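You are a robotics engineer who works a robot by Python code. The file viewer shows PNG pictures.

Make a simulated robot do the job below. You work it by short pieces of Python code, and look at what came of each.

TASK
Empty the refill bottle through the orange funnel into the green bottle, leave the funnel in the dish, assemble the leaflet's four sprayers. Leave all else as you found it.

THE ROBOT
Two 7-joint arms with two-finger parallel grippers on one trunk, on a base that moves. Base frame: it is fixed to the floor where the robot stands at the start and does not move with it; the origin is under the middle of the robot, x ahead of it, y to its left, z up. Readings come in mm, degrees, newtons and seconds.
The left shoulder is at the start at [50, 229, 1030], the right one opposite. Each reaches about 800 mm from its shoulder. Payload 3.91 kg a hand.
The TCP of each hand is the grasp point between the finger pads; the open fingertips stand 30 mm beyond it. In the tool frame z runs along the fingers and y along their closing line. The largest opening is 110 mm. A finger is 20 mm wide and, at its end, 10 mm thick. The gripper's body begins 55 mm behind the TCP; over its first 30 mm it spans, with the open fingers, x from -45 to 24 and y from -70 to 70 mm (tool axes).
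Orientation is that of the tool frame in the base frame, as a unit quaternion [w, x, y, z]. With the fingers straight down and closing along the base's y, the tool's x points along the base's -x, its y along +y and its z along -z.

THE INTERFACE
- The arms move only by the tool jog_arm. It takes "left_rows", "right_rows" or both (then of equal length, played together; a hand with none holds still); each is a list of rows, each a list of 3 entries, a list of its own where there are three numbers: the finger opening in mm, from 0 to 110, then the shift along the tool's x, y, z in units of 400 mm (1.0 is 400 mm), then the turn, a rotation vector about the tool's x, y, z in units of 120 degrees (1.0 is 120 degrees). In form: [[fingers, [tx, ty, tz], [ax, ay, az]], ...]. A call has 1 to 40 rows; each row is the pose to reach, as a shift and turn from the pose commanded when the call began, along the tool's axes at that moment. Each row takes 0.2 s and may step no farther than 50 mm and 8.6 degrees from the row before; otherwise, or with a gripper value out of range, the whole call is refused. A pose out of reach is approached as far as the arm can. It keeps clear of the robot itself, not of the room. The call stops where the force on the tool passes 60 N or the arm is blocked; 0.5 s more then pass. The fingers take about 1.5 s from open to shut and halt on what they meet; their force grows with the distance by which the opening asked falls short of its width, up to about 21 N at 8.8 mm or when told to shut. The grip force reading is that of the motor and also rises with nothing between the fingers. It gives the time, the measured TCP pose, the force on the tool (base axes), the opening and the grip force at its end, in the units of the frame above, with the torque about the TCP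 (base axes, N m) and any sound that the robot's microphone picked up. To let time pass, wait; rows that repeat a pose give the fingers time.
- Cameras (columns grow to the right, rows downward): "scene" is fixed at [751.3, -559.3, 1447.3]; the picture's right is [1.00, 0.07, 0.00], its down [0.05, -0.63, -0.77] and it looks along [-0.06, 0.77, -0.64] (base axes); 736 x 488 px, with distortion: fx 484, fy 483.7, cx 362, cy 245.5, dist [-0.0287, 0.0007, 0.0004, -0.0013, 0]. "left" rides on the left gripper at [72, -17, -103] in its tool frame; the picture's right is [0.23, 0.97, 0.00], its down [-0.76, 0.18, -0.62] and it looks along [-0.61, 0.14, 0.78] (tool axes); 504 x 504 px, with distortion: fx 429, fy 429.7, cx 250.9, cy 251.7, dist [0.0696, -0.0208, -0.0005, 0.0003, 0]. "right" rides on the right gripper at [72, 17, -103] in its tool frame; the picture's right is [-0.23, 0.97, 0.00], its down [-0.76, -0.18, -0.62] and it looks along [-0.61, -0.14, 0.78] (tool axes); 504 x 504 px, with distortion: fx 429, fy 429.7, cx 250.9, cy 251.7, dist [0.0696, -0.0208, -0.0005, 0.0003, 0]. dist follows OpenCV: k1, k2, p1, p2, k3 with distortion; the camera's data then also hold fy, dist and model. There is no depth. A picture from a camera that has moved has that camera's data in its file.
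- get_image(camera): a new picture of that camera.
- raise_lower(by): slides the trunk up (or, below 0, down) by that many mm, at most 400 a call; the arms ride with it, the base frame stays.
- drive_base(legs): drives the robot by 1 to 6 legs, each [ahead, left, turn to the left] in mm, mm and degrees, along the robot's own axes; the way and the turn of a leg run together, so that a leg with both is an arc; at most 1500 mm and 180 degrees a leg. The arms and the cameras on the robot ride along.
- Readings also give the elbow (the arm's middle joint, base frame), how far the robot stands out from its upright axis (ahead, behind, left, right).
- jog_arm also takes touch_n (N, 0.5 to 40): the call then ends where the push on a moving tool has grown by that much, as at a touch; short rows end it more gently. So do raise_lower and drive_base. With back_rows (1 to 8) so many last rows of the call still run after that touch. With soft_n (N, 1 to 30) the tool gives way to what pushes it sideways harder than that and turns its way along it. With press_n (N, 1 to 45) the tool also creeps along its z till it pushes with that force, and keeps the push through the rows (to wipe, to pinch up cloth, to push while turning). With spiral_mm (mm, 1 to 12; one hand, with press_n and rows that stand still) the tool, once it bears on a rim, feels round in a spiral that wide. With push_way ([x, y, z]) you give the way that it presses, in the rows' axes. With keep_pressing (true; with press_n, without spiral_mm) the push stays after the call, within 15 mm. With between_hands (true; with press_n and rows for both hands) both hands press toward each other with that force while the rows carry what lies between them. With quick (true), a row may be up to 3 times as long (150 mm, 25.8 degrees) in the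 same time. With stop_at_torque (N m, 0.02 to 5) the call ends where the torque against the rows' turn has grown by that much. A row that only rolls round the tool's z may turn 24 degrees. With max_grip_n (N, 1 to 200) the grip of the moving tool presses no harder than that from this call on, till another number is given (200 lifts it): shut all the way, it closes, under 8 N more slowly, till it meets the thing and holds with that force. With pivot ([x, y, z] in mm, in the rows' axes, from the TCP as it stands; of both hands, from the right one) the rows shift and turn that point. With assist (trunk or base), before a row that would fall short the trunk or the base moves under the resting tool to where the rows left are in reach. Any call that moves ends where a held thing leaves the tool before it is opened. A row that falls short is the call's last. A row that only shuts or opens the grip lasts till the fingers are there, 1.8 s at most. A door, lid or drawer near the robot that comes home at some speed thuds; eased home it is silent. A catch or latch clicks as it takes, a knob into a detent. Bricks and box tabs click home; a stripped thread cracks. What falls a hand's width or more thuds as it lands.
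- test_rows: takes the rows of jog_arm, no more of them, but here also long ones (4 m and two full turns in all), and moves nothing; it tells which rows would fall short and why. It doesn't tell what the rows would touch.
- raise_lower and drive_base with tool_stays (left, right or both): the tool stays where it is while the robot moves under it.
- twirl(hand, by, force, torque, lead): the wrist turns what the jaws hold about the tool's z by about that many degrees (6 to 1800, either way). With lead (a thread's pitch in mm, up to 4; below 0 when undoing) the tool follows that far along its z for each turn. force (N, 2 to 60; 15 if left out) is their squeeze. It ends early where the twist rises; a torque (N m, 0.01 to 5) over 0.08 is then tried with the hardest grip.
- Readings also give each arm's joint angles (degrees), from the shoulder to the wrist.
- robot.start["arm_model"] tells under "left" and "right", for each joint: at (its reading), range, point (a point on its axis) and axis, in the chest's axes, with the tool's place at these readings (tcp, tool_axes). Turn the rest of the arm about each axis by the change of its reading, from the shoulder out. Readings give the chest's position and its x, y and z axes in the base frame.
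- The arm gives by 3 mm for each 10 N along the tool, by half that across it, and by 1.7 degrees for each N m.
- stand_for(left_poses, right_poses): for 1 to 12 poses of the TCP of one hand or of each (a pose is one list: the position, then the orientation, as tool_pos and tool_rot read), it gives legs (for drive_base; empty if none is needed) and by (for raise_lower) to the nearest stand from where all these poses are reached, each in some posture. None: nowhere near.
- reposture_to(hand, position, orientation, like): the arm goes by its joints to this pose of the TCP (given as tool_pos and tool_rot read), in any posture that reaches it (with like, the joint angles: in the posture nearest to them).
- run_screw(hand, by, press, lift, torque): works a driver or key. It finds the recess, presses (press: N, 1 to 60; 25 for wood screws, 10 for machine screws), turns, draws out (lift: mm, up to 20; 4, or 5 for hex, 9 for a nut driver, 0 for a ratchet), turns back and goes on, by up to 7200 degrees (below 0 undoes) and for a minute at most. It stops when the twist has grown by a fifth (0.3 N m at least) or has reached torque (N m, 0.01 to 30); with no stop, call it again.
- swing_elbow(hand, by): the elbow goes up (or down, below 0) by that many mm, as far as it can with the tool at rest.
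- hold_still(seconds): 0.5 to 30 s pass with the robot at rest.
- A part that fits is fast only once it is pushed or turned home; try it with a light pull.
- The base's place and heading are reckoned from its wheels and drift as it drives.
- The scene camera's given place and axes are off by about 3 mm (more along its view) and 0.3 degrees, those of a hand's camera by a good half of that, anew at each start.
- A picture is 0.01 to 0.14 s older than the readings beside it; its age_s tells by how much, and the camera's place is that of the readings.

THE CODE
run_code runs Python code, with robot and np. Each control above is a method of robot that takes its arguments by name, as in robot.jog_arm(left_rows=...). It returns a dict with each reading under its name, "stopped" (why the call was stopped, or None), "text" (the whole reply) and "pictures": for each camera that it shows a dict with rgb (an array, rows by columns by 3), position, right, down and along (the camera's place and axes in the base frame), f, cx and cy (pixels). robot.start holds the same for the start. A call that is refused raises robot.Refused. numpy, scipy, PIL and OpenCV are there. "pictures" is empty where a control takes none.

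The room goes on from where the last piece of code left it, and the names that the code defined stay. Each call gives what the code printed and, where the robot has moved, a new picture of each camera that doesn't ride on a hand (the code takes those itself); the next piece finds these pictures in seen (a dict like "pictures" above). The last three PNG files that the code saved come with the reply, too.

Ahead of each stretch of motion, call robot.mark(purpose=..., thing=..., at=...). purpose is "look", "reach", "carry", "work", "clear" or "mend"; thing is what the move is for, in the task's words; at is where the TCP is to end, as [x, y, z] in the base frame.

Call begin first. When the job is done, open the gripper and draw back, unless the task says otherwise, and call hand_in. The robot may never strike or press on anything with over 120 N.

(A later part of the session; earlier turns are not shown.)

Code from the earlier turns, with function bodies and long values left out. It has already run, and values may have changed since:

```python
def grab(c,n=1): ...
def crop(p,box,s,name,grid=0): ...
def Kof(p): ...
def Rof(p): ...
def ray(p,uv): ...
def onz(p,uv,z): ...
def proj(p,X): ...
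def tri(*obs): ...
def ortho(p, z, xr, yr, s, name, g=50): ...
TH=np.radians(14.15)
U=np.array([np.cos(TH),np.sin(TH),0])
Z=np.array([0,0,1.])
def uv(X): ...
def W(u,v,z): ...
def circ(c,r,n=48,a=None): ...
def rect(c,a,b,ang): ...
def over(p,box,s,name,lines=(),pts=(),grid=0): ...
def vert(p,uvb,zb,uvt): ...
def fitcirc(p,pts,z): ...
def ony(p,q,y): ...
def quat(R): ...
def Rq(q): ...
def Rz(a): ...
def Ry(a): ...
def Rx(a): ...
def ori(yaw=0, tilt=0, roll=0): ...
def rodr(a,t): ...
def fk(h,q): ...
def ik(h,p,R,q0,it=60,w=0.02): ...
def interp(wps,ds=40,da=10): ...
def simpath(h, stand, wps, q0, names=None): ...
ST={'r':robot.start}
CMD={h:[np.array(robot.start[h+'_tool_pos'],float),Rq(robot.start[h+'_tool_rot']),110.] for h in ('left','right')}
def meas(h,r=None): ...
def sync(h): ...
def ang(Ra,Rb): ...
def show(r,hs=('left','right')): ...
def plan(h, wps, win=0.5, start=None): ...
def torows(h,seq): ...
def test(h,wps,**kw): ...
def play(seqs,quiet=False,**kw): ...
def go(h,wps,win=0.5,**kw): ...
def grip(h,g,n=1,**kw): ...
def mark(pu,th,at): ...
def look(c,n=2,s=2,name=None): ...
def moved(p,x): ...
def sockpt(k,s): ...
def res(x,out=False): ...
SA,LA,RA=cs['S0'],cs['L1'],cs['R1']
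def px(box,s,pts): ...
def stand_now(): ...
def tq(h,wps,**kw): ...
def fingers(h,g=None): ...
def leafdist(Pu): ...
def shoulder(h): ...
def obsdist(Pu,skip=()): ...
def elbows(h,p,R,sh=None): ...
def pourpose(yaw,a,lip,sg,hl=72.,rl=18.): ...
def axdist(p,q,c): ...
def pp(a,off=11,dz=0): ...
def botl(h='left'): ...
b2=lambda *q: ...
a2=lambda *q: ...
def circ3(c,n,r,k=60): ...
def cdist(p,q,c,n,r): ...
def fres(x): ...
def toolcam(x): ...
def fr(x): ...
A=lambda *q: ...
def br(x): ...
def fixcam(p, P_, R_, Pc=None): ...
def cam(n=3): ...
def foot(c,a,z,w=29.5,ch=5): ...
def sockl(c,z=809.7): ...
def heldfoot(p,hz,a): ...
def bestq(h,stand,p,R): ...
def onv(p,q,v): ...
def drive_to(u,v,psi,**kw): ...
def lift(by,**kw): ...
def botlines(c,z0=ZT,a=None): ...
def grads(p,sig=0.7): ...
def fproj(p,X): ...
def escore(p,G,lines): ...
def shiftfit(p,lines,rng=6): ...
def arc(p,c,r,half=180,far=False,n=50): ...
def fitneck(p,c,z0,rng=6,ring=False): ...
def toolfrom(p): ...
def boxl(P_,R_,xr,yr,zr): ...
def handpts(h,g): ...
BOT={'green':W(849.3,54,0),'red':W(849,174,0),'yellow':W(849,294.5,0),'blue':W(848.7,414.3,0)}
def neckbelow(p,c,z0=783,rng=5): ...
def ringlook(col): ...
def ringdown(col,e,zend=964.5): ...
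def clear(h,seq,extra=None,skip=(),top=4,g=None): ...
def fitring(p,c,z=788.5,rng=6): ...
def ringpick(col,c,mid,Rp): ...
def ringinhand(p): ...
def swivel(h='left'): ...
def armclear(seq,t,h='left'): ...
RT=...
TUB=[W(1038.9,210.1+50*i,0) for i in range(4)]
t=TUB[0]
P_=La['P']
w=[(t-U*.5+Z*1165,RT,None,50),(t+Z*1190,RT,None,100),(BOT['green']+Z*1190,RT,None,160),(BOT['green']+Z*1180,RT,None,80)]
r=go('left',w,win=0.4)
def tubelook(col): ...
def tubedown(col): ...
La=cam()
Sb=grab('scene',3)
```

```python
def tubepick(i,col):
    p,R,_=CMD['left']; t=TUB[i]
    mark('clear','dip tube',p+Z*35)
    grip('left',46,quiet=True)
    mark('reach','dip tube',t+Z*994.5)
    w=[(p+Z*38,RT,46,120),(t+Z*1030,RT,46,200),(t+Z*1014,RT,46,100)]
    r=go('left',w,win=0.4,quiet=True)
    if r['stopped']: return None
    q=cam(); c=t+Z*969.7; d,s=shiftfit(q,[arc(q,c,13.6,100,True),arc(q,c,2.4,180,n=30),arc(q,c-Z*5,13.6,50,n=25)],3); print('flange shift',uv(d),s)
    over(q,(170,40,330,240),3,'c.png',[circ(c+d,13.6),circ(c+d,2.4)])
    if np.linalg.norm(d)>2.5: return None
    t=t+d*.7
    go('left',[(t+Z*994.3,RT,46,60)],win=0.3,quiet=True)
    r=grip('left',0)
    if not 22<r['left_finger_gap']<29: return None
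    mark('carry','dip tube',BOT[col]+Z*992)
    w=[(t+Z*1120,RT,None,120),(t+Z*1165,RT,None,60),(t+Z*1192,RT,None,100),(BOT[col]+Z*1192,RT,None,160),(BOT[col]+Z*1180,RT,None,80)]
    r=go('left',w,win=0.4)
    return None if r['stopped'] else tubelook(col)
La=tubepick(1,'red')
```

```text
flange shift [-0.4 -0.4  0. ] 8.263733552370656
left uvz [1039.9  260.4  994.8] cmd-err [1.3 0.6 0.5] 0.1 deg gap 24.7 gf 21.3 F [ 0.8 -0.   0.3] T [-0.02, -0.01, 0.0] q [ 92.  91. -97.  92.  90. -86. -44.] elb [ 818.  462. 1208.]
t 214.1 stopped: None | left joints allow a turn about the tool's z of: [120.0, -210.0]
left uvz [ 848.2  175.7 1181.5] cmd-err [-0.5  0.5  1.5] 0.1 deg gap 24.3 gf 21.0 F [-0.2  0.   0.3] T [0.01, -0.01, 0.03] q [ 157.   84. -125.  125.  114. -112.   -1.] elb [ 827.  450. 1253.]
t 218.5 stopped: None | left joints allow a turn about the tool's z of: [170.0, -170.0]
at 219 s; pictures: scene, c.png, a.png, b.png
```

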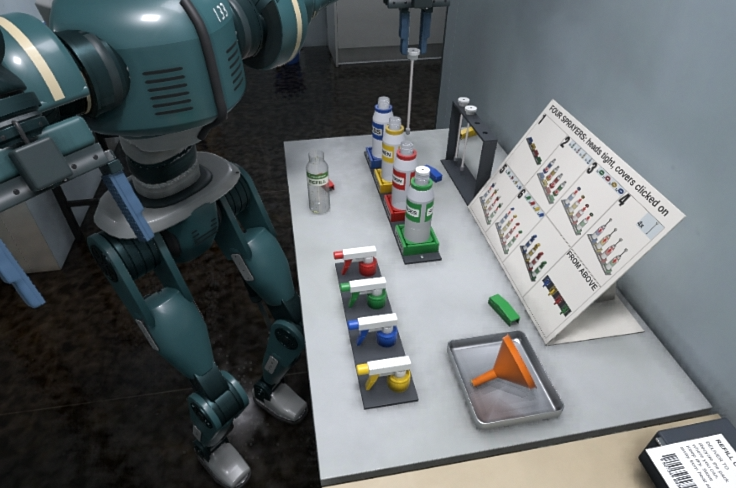

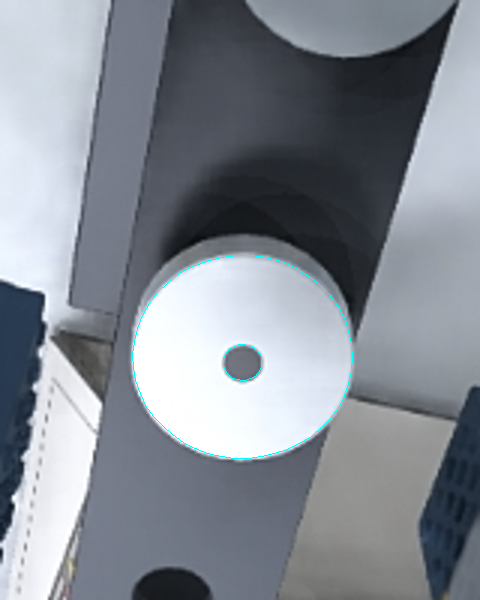

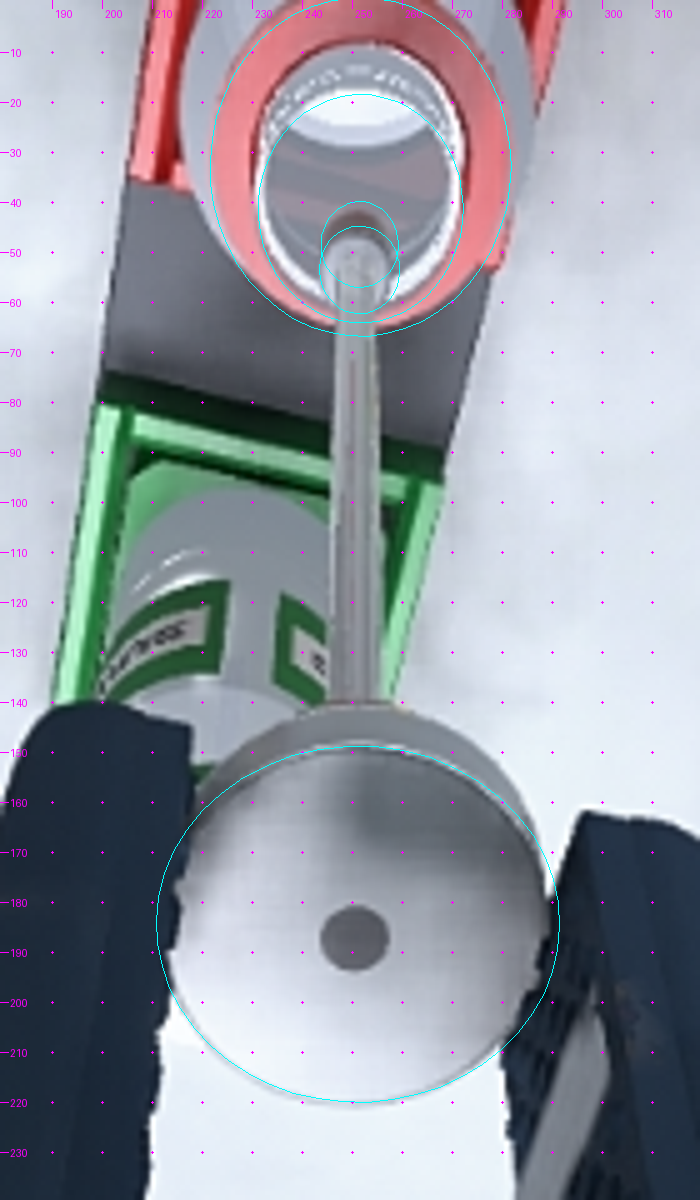

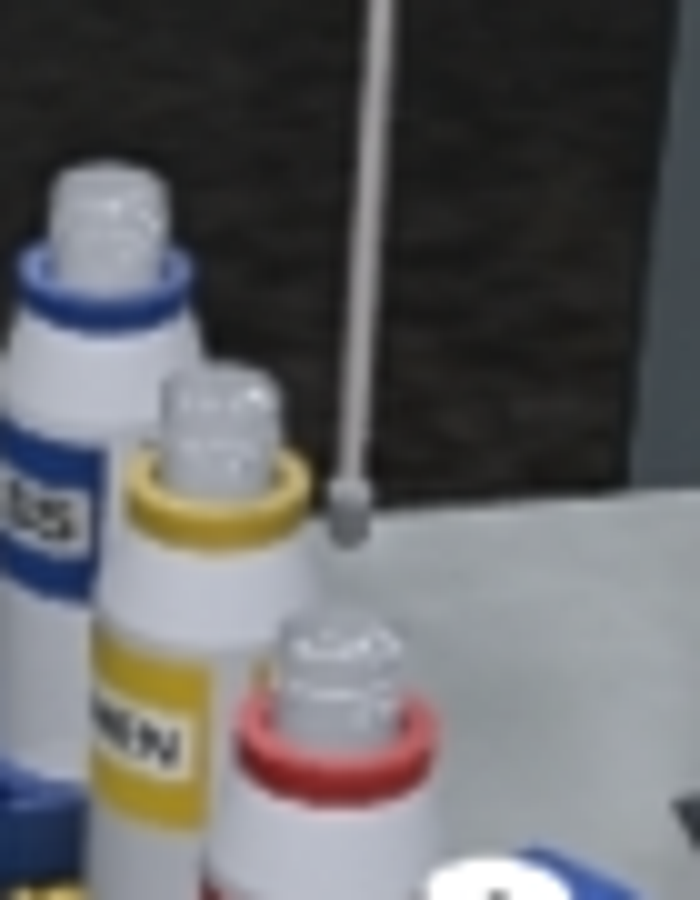

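```python
def tubetest(i,col):
    p=CMD['left'][0]; t=TUB[i]
    w=[(p+Z*38,RT,46,120),(t+Z*1030,RT,46,200),(t+Z*994,RT,46,100),(t+Z*1192,RT,None,200),(BOT[col]+Z*1192,RT,None,160),(BOT[col]+Z*990,RT,None,200)]
    s=tq('left',w); print(s); return 'short' not in s[1]
z=tubedown('red')
if z<995 and tubetest(2,'yellow'): La=tubepick(2,'yellow')
```

```text
left uvz [848.2 175.8 992.2] cmd-err [-0.5  0.6  4.2] 0.1 deg gap 24.3 gf 21.1 F [-0.6 -0.3  1.9] T [-0.04, -0.01, -0.04] q [ 125.   94. -130.  134.   85.  -88.   -4.] elb [ 810.  472. 1197.]
t 222.8 stopped: stopped in row 6 (left hand): the force on the tool changed by as much as was asked; the commanded pose now lies on the row's line, as far along as the tool got | left joints allow a turn about the tool's z of: [160.0, -170.0] / stopped in row 6 (left hand): the force on the tool changed by as much as was asked; the commanded pose now lies on the row's line, as far along as the tool got
(28, 'every row is in reach')
flange shift [-0.2  0.   0. ] 7.89096107232042
left uvz [1039.7  309.1  994.4] cmd-err [ 0.9 -1.   0.1] 0.1 deg gap 25.0 gf 21.3 F [-0.3  0.9 -0.1] T [-0.02, 0.0, 0.02] q [ 121.   98. -121.   91.   86.  -90.  -51.] elb [ 797.  484. 1189.]
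t 227.8 stopped: None | left joints allow a turn about the tool's z of: [120.0, -220.0]
left uvz [1039.5  309.2 1058.7] cmd-err [ 189.7   13.7 -121.3] 0.1 deg gap 25.0 gf 20.3 F [ 0.7 -0.3  0.4] T [0.07, -0.03, -0.02] q [101.  96. -91.  90.  89. -99. -51.] elb [ 798.  483. 1203.]
t 233.5 stopped: stopped in row 6 (right hand): the arm was blocked; the commanded pose is now the measured one | left joints allow a turn about the tool's z of: [120.0, -220.0] / the trunk leant on something, up to 94 N / hardest press of base, trunk or arm so far: 83 N / stops so far: 1 / stopped in row 6 (right hand): the arm was blocked; the commanded pose is now the measured one
at 233 s; hardest press of base, trunk or arm so far: 83 N; pictures: scene, c.png
```

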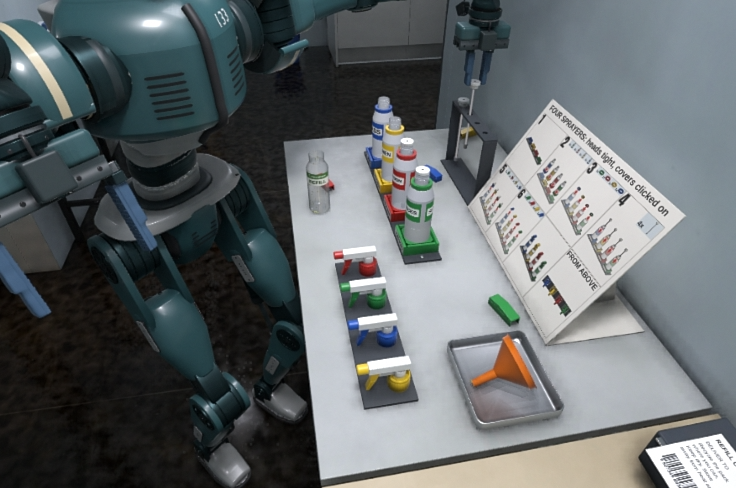

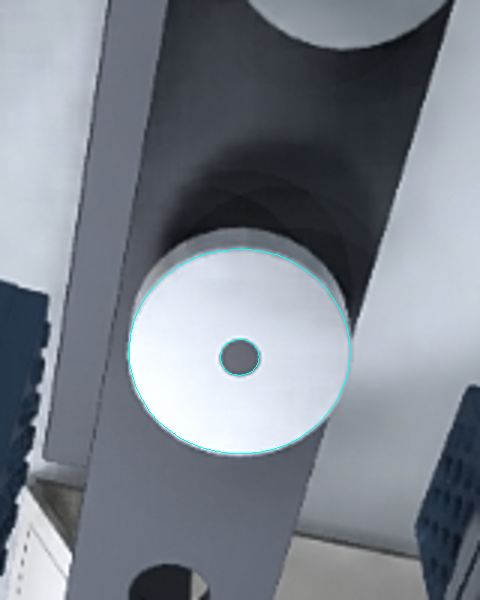

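```python
print(ST['r']['text']); show(ST['r']); print(stand_now())
Sb=grab('scene',4); q=dict(Sb); q['rgb']=(255*(Sb['rgb']/255.)**0.6).astype(np.uint8); crop(q,(0,0,380,488),3,'a.png',20)
Ra=look('right'); La=look('left')
```

```text
time_s: 233.5
left_tool_pos: [932.4, 553.9, 1058.7]
left_tool_rot: [-0.001, 0.615, 0.788, 0.0]
left_contact_force: [0.7, -0.1, 0.4]
left_torque: [0.07, -0.03, -0.02]
left_finger_gap: 25.0
left_grip_force: 20.3
left_joint angles: [100.7, 96.0, -91.4, 90.3, 88.9, -99.4, -50.7]
left_elbow: [656.1, 663.3, 1203.1]
right_tool_pos: [461.0, -229.9, 1154.4]
right_tool_rot: [0.205, 0.266, 0.94, -0.058]
right_contact_force: [-0.3, 1.2, -0.2]
right_torque: [-0.01, 0.0, -0.02]
right_finger_gap: 103.5
right_grip_force: 0.0
right_joint angles: [50.2, 86.5, -17.8, 138.0, -86.5, 97.7, -130.1]
right_elbow: [138.3, -280.1, 1199.4]
left joints allow a turn about the tool's z of: [120.0, -220.0]
the trunk leant on something, up to 94 N
trunk travel left (down, up): [-423.0, 80.0]
robot x, y, heading: [346.4, 221.4, -31.3]
stands out: [386.0, 295.0, 650.0, 603.0]
chest position: [344.5, 221.6, 1204.4]
chest axes: [[0.8555, -0.5177, 0.0001], [0.5177, 0.8555, 0.0001], [-0.0002, 0.0, 1.0]]
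hardest press of base, trunk or arm so far: 83 N
stops so far: 1
stopped in row 6 (right hand): the arm was blocked; the commanded pose is now the measured one
left uvz [1039.5  309.2 1058.7] cmd-err [0. 0. 0.] 0.0 deg gap 25.0 gf 20.3 F [ 0.7 -0.3  0.4] T [0.07, -0.03, -0.02] q [101.  96. -91.  90.  89. -99. -51.] elb [ 798.  483. 1203.]
right uvz [ 390.8 -335.6 1154.4] cmd-err [ -0.6  -0.6 -10.1] 0.0 deg gap 103.5 gf 0.0 F [ 0.   1.2 -0.2] T [-0.01, 0.0, -0.02] q [  50.   86.  -18.  138.  -86.   98. -130.] elb [  66. -305. 1199.]
t 233.5 stopped: stopped in row 6 (right hand): the arm was blocked; the commanded pose is now the measured one | left joints allow a turn about the tool's z of: [120.0, -220.0] / the trunk leant on something, up to 94 N / hardest press of base, trunk or arm so far: 83 N / stops so far: 1 / stopped in row 6 (right hand): the arm was blocked; the commanded pose is now the measured one
(np.float64(388.22016563677), np.float64(130.6595308156235), np.float64(-45.45), np.float64(1204.4))
at 233 s; hardest press of base, trunk or arm so far: 83 N; pictures: a.png, right.png, left.png
```

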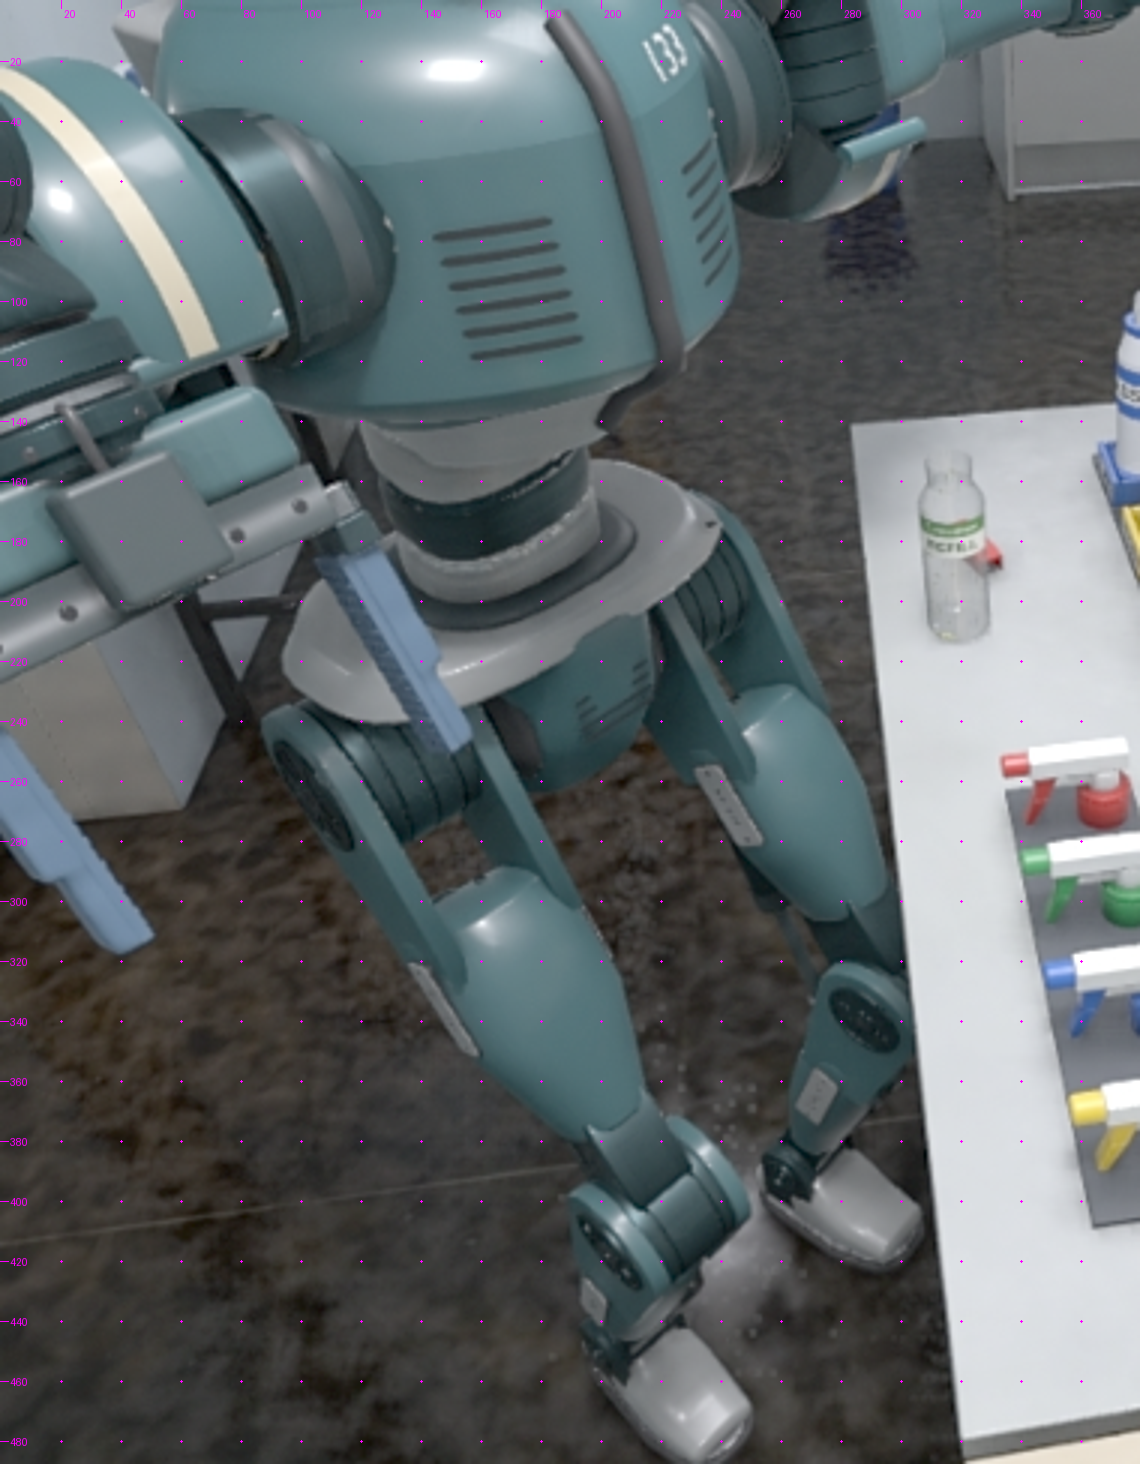

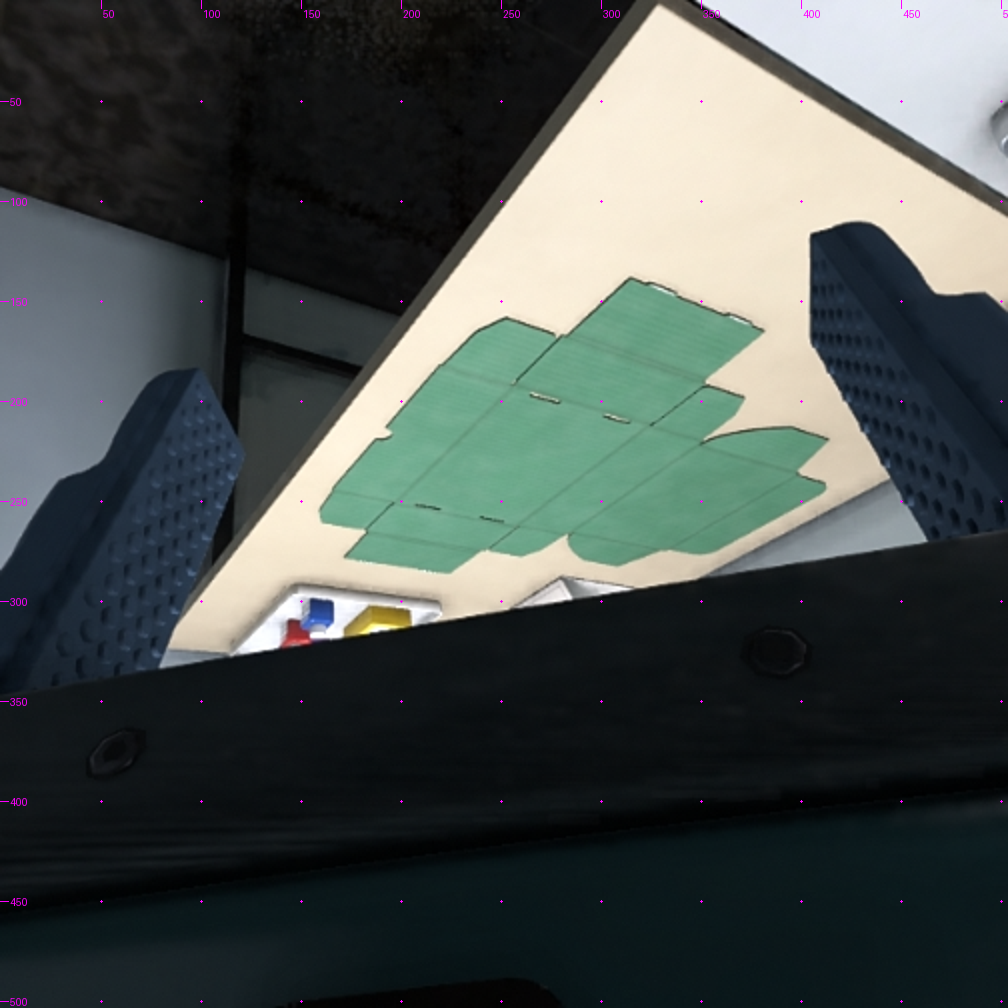

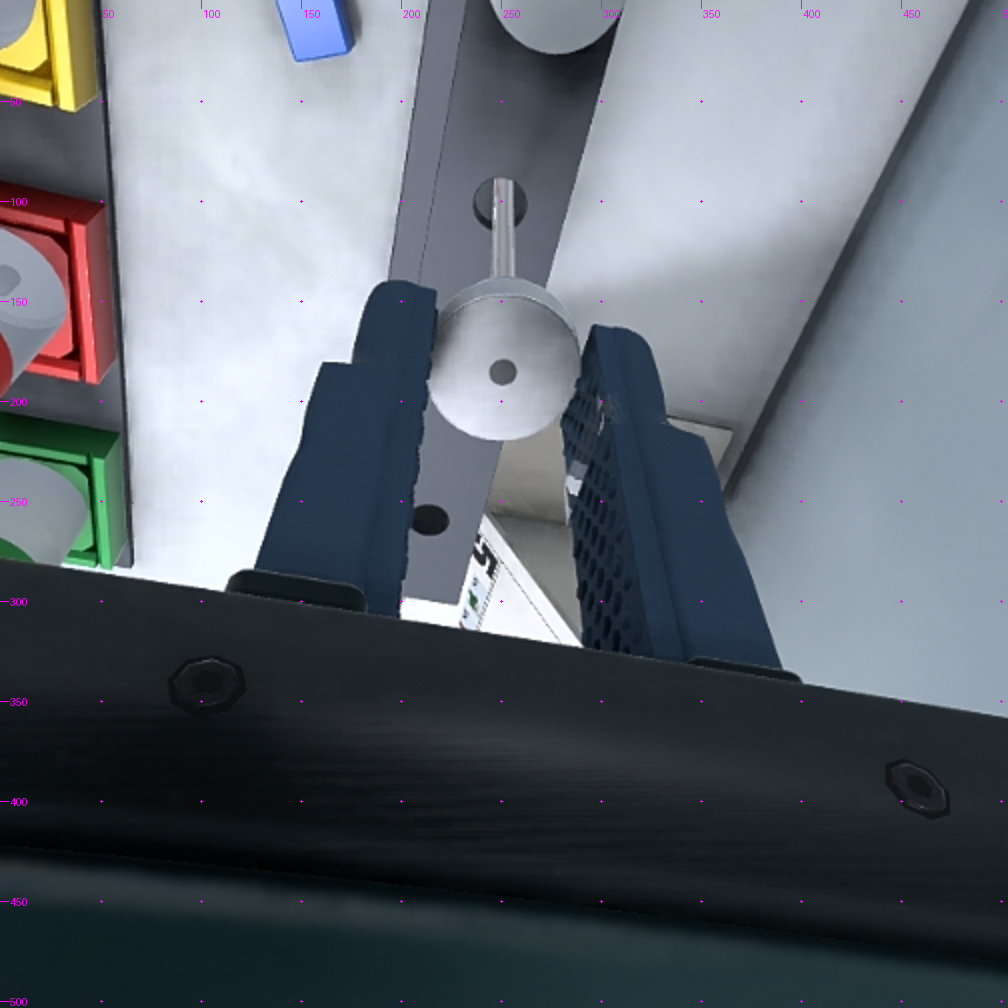

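```python
LOG=[]
_show=show
def show(r,hs=('left','right')):
    LOG.append({k:v for k,v in r.items() if k!='pictures'}); _show(r,hs); print('   chest z',r['chest position'][2],'right q',np.round(r['right_joint angles'][:4]))
r=robot.hold_still(seconds=0.5); show(r)
# where are the knee, thigh and pelvis? (the scene camera stands right over the table's front edge)
rb=lambda x,y,z: uv(W(388,130.7,0)+Rz(np.degrees(TH)-45.45)@np.array([x,y,z]))
for n,q,v in [('pelvis end',(238,175),300),('hip',(250,200),300),('thigh top',(273,240),240),('thigh bulge',(291,280),200),('knee',(300,325),150),('chest corner',(246,85),160),('rod',(306,43),250)]:
    print(n,onv(SA,q,v))
crop(q if False else Sb,(150,0,380,120),6,'a.png',20)
```

```text
left uvz [1039.5  309.1 1058.5] cmd-err [-0.  -0.1 -0.2] 0.0 deg gap 25.0 gf 20.4 F [-0.1  0.5 -0.3] T [-0.01, 0.02, 0.02] q [101.  96. -91.  90.  89. -99. -51.] elb [ 798.  483. 1203.]
right uvz [ 390.8 -335.6 1154.2] cmd-err [ -0.6  -0.6 -10.3] 0.0 deg gap 103.5 gf 0.2 F [ 0.   0.2 -0.3] T [-0.01, -0.03, 0.01] q [  50.   86.  -18.  138.  -87.   98. -130.] elb [  63. -305. 1200.]
t 234.0 stopped: None | hardest press of base, trunk or arm so far: 83 N / stops so far: 1
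   chest z 1204.3 right q [ 50.  86. -18. 138.]
pelvis end [473.4 300.  844.8]
hip [491.  300.  771.3]
thigh top [535.9 240.  685.8]
thigh bulge [568.8 200.  580.3]
knee [578.7 150.  460.1]
chest corner [ 532.8  160.  1112.3]
rod [ 652.3  250.  1153.9]
at 234 s; hardest press of base, trunk or arm so far: 83 N; pictures: scene, a.png
```

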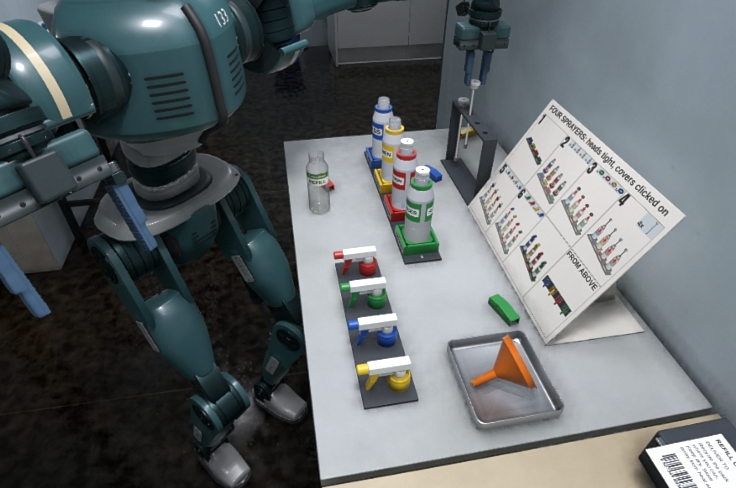

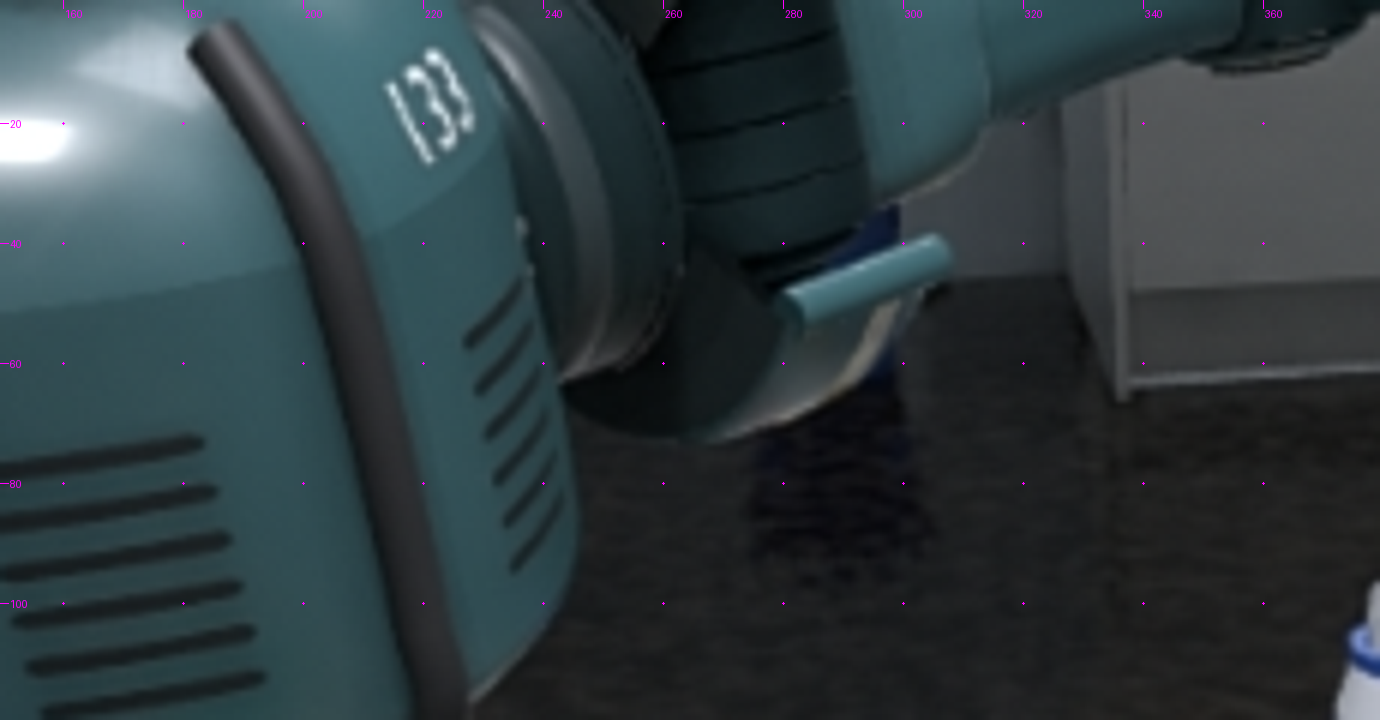

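```python
sync('right'); keepL=[x.copy() if hasattr(x,'copy') else x for x in CMD['left']]
mark('mend','dip tube',CMD['left'][0])
r=robot.swing_elbow(hand='right',by=-120); show(r)
if not r['stopped'] and 'leant' not in r['text']:
    r=robot.swing_elbow(hand='left',by=70); show(r)
La=look('left')
```

```text
left uvz [1039.3  309.3 1058.5] cmd-err [-0.2  0.1 -0.2] 0.0 deg gap 25.0 gf 21.2 F [ 0.7  0.6 -0.4] T [0.03, 0.02, -0.03] q [  99.   96.  -90.   90.   89. -100.  -51.] elb [ 798.  483. 1203.]
right uvz [ 390.7 -335.5 1154.3] cmd-err [-0.1  0.1  0.1] 0.0 deg gap 103.5 gf 0.1 F [ 0.1  0.1 -0.5] T [-0.01, 0.0, 0.03] q [  39.   71.    0.  138.  -92.  114. -130.] elb [ 108. -327. 1135.]
t 235.2 stopped: None | right hand out of reach, approached as far as the arm can: row 1 / hardest press of base, trunk or arm so far: 83 N / stops so far: 1
   chest z 1201.9 right q [ 39.  71.   0. 138.]
left uvz [1039.4  309.  1058.8] cmd-err [-0.1 -0.2  0.1] 0.0 deg gap 25.0 gf 21.3 F [ 1.5 -0.7  0. ] T [0.02, -0.03, -0.02] q [ 26. 104. -32.  90. 103. -86. -52.] elb [ 791.  478. 1270.]
right uvz [ 390.7 -335.8 1154.6] cmd-err [-0.1 -0.2  0.4] 0.0 deg gap 103.5 gf 0.0 F [-0.1  0.  -0.6] T [0.02, -0.01, 0.0] q [  40.   70.    0.  138.  -92.  115. -130.] elb [ 110. -333. 1134.]
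t 237.5 stopped: None | hardest press of base, trunk or arm so far: 83 N / stops so far: 1
   chest z 1200.6 right q [ 40.  70.   0. 138.]
at 238 s; hardest press of base, trunk or arm so far: 83 N; pictures: scene, left.png
```

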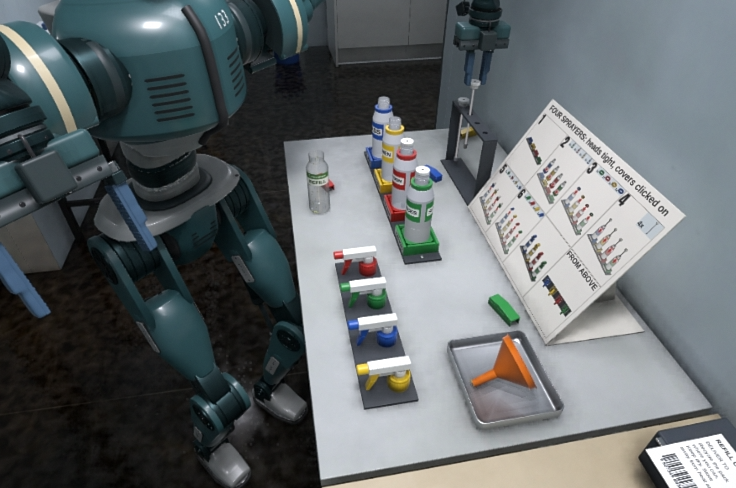

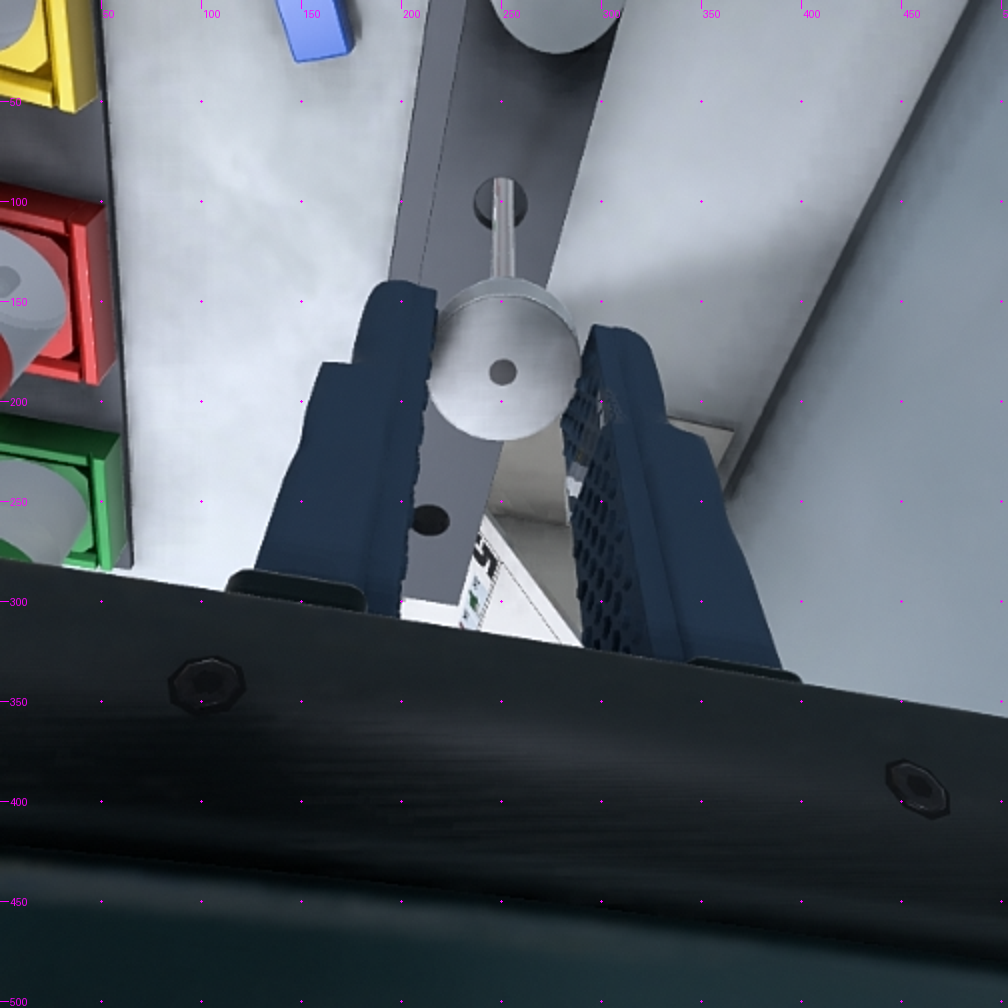

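```python
sync('right'); p,R,_=CMD['right']
wr=[(W(400,-340,990),ori(-45,60),None,120,25)]
t=tq('right',wr); print(t)
if 'short' not in t[1]:
    mark('mend','dip tube',CMD['left'][0])
    r=go('right',wr); show(r,['left'])
    if not r['stopped'] and 'leant' not in r['text']:
        d=Rz(-ST['r']['robot x, y, heading'][2])@(-60*U)
        r=robot.drive_base(legs=[[float(d[0]),float(d[1]),0.]],tool_stays='left'); show(r); sync('right'); print(stand_now())
La=cam(); c=TUB[2]+Z*953; d,s=shiftfit(La,[np.vstack([arc(La,c,6.7,180,n=40)])],6); print('hole',uv(c+d),s,'tool',uv(La['P']))
over(La,(170,40,330,240),4,'a.png',[circ(c+d,6.7),np.array([La['P']-Z*40,La['P']-Z*105])],grid=10)
```

```text
(10, 'right hand would fall short: row 3, 4, 5, 6, 7, 8, 9, 10 (row 3: joint 4 at its end (1 is at the shoulder); short by 10.0 mm and 2.0 degrees; the last pose is in reach with the trunk moved by 50.0 mm; with assist the robot looks for a place from which the rows are in reach)')
hole [1038.8  308.8  953. ] 4.78841998193702 tool [1039.3  309.4 1058.4]
at 238 s; hardest press of base, trunk or arm so far: 83 N; pictures: scene, a.png
```

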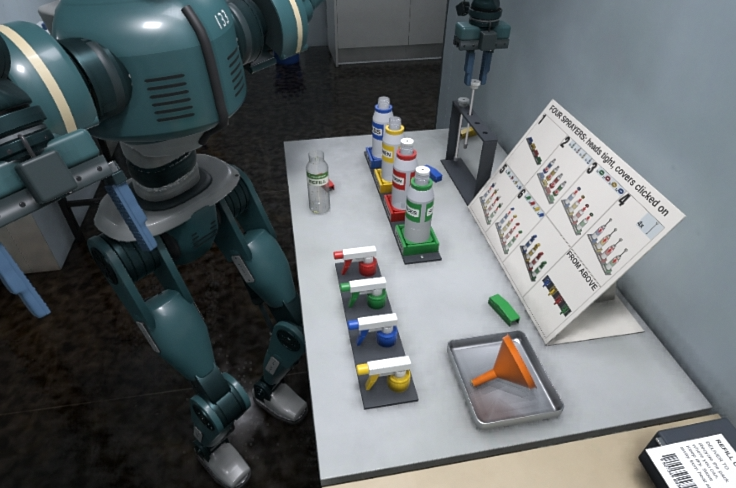

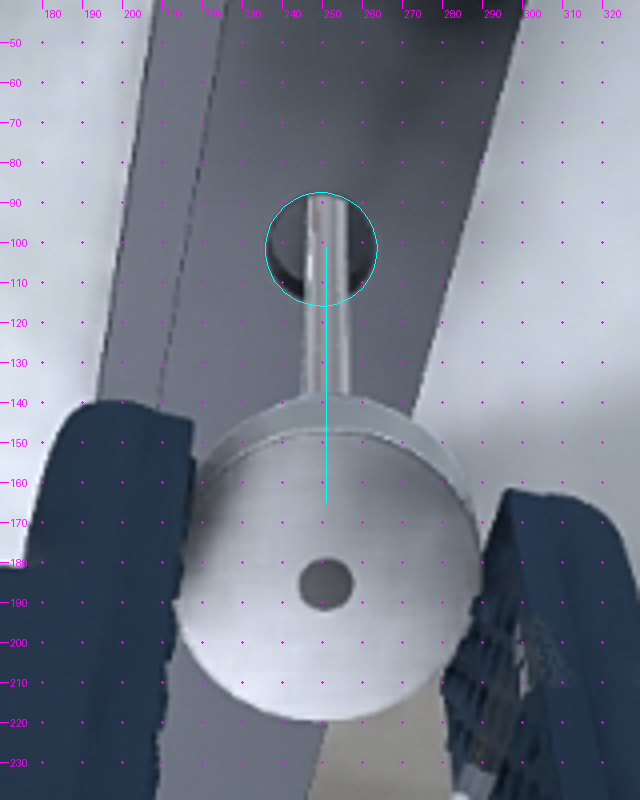

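```python
wr=[(W(450,-480,1000),ori(-55,45),None,120,25)]
t=tq('right',wr); print(t)
if 'short' not in t[1]:
    mark('mend','dip tube',CMD['left'][0])
    r=go('right',wr); show(r,['left'])
    if not r['stopped'] and 'leant' not in r['text']:
        d=Rz(-ST['r']['robot x, y, heading'][2])@(-60*U)
        r=robot.drive_base(legs=[[float(d[0]),float(d[1]),0.]],tool_stays='left'); show(r); sync('right'); sync('left'); print(stand_now())
La=cam(); c=TUB[2]+Z*953; d,s=shiftfit(La,[np.vstack([arc(La,c,6.7,180,n=40)])],6); print('hole',uv(c+d),s,'tool',uv(La['P']))
over(La,(170,40,330,240),4,'a.png',[circ(c+d,6.7),np.array([La['P']-Z*40,La['P']-Z*105])],grid=10)
```

```text
(12, 'every row is in reach')
right uvz [ 451.  -479.1  998.6] cmd-err [ 1.   0.9 -1.4] 0.1 deg gap 103.5 gf 0.1 F [0.  0.  0.3] T [-0.01, 0.01, 0.0] q [   7.   61.   -6.  122. -143.   72. -138.] elb [  94. -283. 1056.]
t 240.3 stopped: None | right joints allow a turn about the tool's z of: [350.0, -50.0] / hardest press of base, trunk or arm so far: 83 N / stops so far: 1
   chest z 1203.4 right q [  7.  61.  -6. 122.]
left uvz [1039.5  309.2 1058.7] cmd-err [0. 0. 0.] 0.0 deg gap 25.0 gf 21.4 F [-1.1  0.2  0.3] T [-0.01, 0.04, -0.01] q [ 27. 104. -32.  90. 103. -85. -52.] elb [ 793.  479. 1269.]
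t 240.3 stopped: None | right joints allow a turn about the tool's z of: [350.0, -50.0] / hardest press of base, trunk or arm so far: 83 N / stops so far: 1
   chest z 1203.4 right q [  7.  61.  -6. 122.]
left uvz [1039.2  311.1 1058. ] cmd-err [-0.3  1.9 -0.7] 0.0 deg gap 25.0 gf 21.6 F [0.  0.1 0. ] T [0.0, 0.01, -0.01] q [  36.   80.  -15.   72.   75. -107.  -61.] elb [ 777.  434. 1165.]
right uvz [ 390.4 -480.1 1000.5] cmd-err [-59.6  -0.1   0.5] 0.1 deg gap 103.5 gf 0.1 F [ 0.2 -0.1 -0.2] T [0.05, 0.0, -0.02] q [   7.   61.   -6.  122. -143.   72. -138.] elb [  34. -285. 1057.]
t 242.3 stopped: None | hardest press of base, trunk or arm so far: 83 N / stops so far: 1
   chest z 1203.5 right q [  7.  61.  -6. 122.]
(np.float64(328.8711891665982), np.float64(130.46206703922644), np.float64(-45.15), np.float64(1203.5))
hole [1038.   310.2  953. ] 4.900469251335199 tool [1039.5  311.2 1057.7]
at 242 s; hardest press of base, trunk or arm so far: 83 N; pictures: scene, a.png
```

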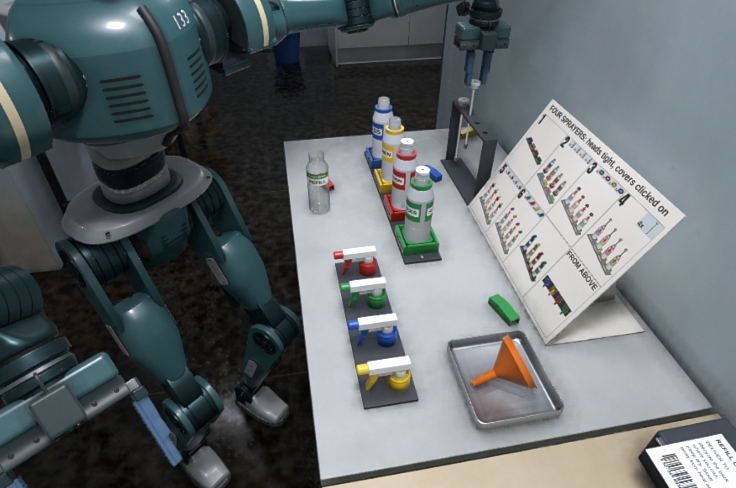

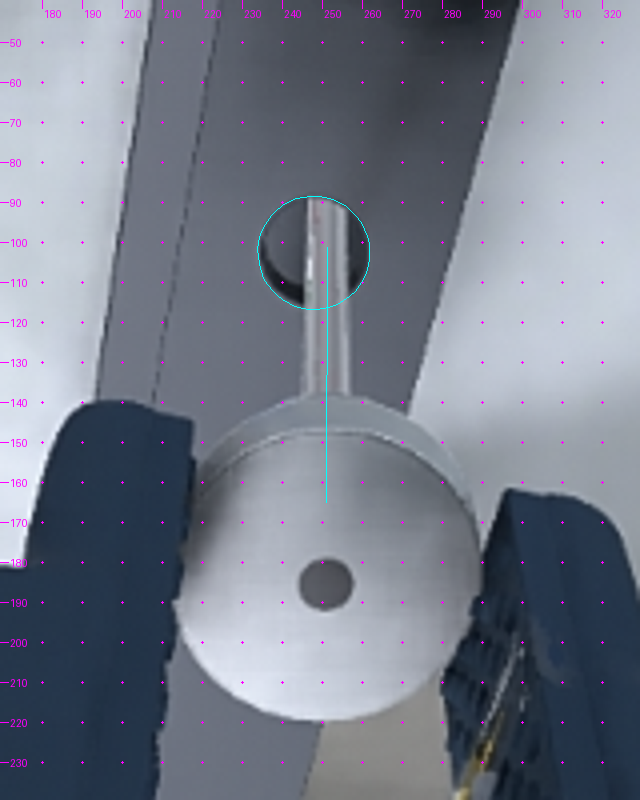

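```python
DR=W(-0.8,1.4,0)
TUB=[x+DR for x in TUB]
for k in BOT: BOT[k]=BOT[k]+DR
t=W(1038.2,310.4,0)
mark('mend','dip tube',CMD['left'][0])
r=robot.swing_elbow(hand='left',by=120); show(r,['left'])
w=[(t+Z*1120,RT,None,60),(t+Z*1165,RT,None,45),(t+Z*1190,RT,None,60)]
w2=[(BOT['yellow']+Z*1190,RT,None,120),(BOT['yellow']+Z*1180,RT,None,80)]
s=tq('left',w+w2+[(BOT['yellow']+Z*990,RT,None,200)]); print(s)
if 'short' not in s[1] and 'leant' not in r['text']:
    mark('carry','dip tube',BOT['yellow']+Z*992)
    r=go('left',w+w2,win=0.4)
    if not r['stopped']: La=tubelook('yellow')
```

```text
left uvz [1039.6  310.  1060.8] cmd-err [ 0.4 -1.1  2.8] 0.0 deg gap 25.0 gf 21.0 F [-0.7 -0.2 -0.6] T [-0.01, 0.03, -0.03] q [ 148.   84. -146.   72.   95.  -93.  -60.] elb [ 772.  444. 1232.]
t 245.7 stopped: None | left hand out of reach, approached as far as the arm can: row 1 / hardest press of base, trunk or arm so far: 83 N / stops so far: 1
   chest z 1203.5 right q [  7.  61.  -6. 122.]
(29, 'left hand would fall short: row 17, 18, 19, 20, 21, 22, 23, 24, 25, 26, 27, 28, 29 (row 17: joint 1, 3, 6 at its end (1 is at the shoulder); short by 22.0 mm and 0.0 degrees; another posture of the arm reaches the last pose; with assist the robot looks for a place from which the rows are in reach)')
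at 246 s; hardest press of base, trunk or arm so far: 83 N; pictures: scene
```

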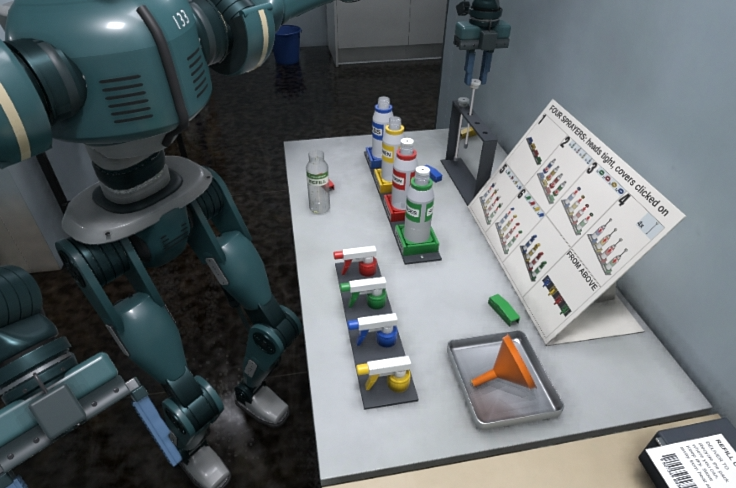

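```python
def standq(poses):
    r=robot.stand_for(left_poses=[list(map(float,p))+list(map(float,quat(R))) for p,R in poses])
    legs=r.get('legs'); 
    if legs is None: return r['text']
    x,y,hd=ST['r']['robot x, y, heading']; P_=np.array([x,y,0.])
    for a,l,t_ in legs: P_=P_+Rz(hd+t_/2)@np.array([a,l,0]); hd+=t_
    return np.round(uv(P_)[:2]),round(hd-14.15),round(ST['r']['chest position'][2]+r['by'])
for z in (1200,1600,1750):
    for u in (1000,1100,1150,1200):
        print(z,u,standq([(W(u,300,z),ori(0,90 if z>1300 else 0))]))
print(standq([(W(1039,361,1190),RT),(W(849,415,1190),RT),(W(849,415,990),RT),(W(1039,361,990),RT)]))
```

```text
1200 1000 (array([326., 128.]), -45, 1204)
1200 1100 (array([327., 234.]), -75, 1204)
1200 1150 (array([806., 923.]), -135, 1204)
1200 1200 (array([1652.,   72.]), 15, 1204)
1600 1000 (array([326., 128.]), -45, 1204)
1600 1100 (array([326., 128.]), -45, 1204)
1600 1150 (array([327., 234.]), -75, 1204)
1600 1200 legs: None
by: None
1750 1000 legs: None
by: None
1750 1100 legs: None
by: None
1750 1150 legs: None
by: None
1750 1200 legs: None
by: None
(array([380., 181.]), -45, 1104)
at 246 s; hardest press of base, trunk or arm so far: 83 N; pictures: scene
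```

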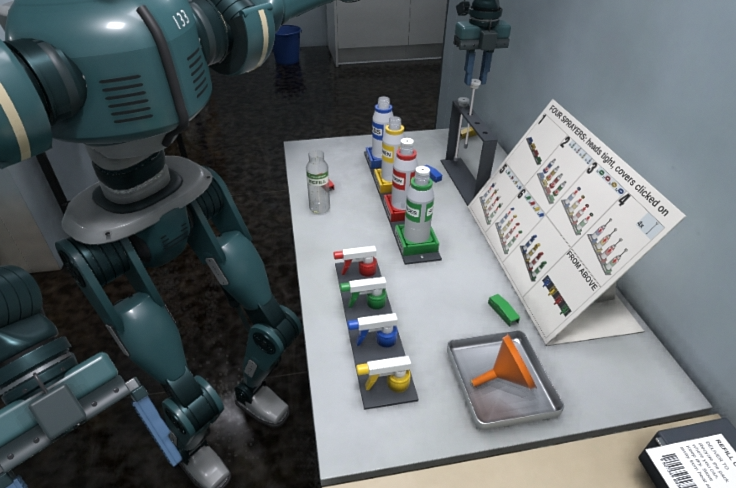

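```python
Y=BOT['yellow']
lift_=[(t+Z*1120,RT,None,100),(t+Z*1172,RT,None,60)]
print('lift',tq('left',lift_))
for nm,mid in [('dip1140',[(W(985,310,1172)),(W(935,310,1140)),(W(905,305,1185))]),('dip1100',[(W(985,310,1172)),(W(960,310,1110)),(W(915,305,1100)),(W(905,305,1185))]),('direct',[(W(985,310,1178))])]:
    w=lift_+[(m,RT,None,150) for m in mid]+[(Y+Z*1180,RT,None,120),(Y+Z*990,RT,None,200)]
    print(nm,tq('left',w)[1][:200])
st=stand_now(); Rb=Rz(np.degrees(TH)+st[2]); pb=W(st[0],st[1],st[3])
def ikw(p,R,q0,**kw): return ik('left',Rb.T@(p-pb),Rb.T@R,q0,**kw)
qa,e,_=ikw(t+Z*1195,RT,ST['r']['left_joint angles']); print(qa.round(),e)
for tgt in (W(960,305,1215),Y+Z*1215):
    qb,e,_=ikw(tgt,RT,[30,110,-30,110,110,-100,-30]); print(qb.round(),e)
    for s_ in np.linspace(0,1,6):
        x,R_,_,_=fk('left',qa+(qb-qa)*s_); X=Rb@x+pb; print('   ',uv(X).round(),'tip',uv(X+Rb@R_[:,2]*200).round())
```

```text
lift (10, 'every row is in reach')
dip1140 left hand would fall short: row 11, 12, 13, 14, 15, 16, 17, 18, 19, 20, 21, 22, 23 (row 11: joint 1, 3, 6 at its end (1 is at the shoulder); short by 13.0 mm and 0.0 degrees; another posture of the ar
dip1100 left hand would fall short: row 11, 12, 13, 14, 15, 16, 17, 18, 19, 20, 21, 22, 23, 24, 25 (row 11: joint 1, 6 at its end (1 is at the shoulder); short by 5.0 mm and 0.0 degrees; another posture of th
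direct left hand would fall short: row 11, 12, 13, 14, 15, 16, 17, 18, 19, 20, 21, 22, 23 (row 11: joint 1, 3, 6 at its end (1 is at the shoulder); short by 5.0 mm and 0.0 degrees; another posture of the arm
[ 134.   77. -110.   61.   87. -114.  -63.] 2.6933985091851222
[ 12. 123. -13.  84. 122. -95. -57.] 0.009604986579733465
    [1040.  309. 1195.] tip [1042.  308.  995.]
    [1021.  321. 1120.] tip [999. 293. 924.]
    [ 995.  360. 1096.] tip [967. 316. 903.]
    [ 975.  392. 1121.] tip [956. 349. 927.]
    [ 965.  380. 1175.] tip [959. 355. 977.]
    [ 960.  305. 1215.] tip [ 960.  305. 1015.]
[ 38. 128. -25. 110. 124. -96. -43.] 0.011277428897910353
    [1040.  309. 1195.] tip [1042.  308.  995.]
    [1011.  307. 1136.] tip [996. 277. 939.]
    [ 973.  328. 1120.] tip [954. 280. 927.]
    [ 933.  347. 1142.] tip [920. 297. 949.]
    [ 892.  340. 1183.] tip [888. 307. 986.]
    [ 849.  297. 1215.] tip [ 849.  297. 1015.]
at 246 s; hardest press of base, trunk or arm so far: 83 N; pictures: scene
```

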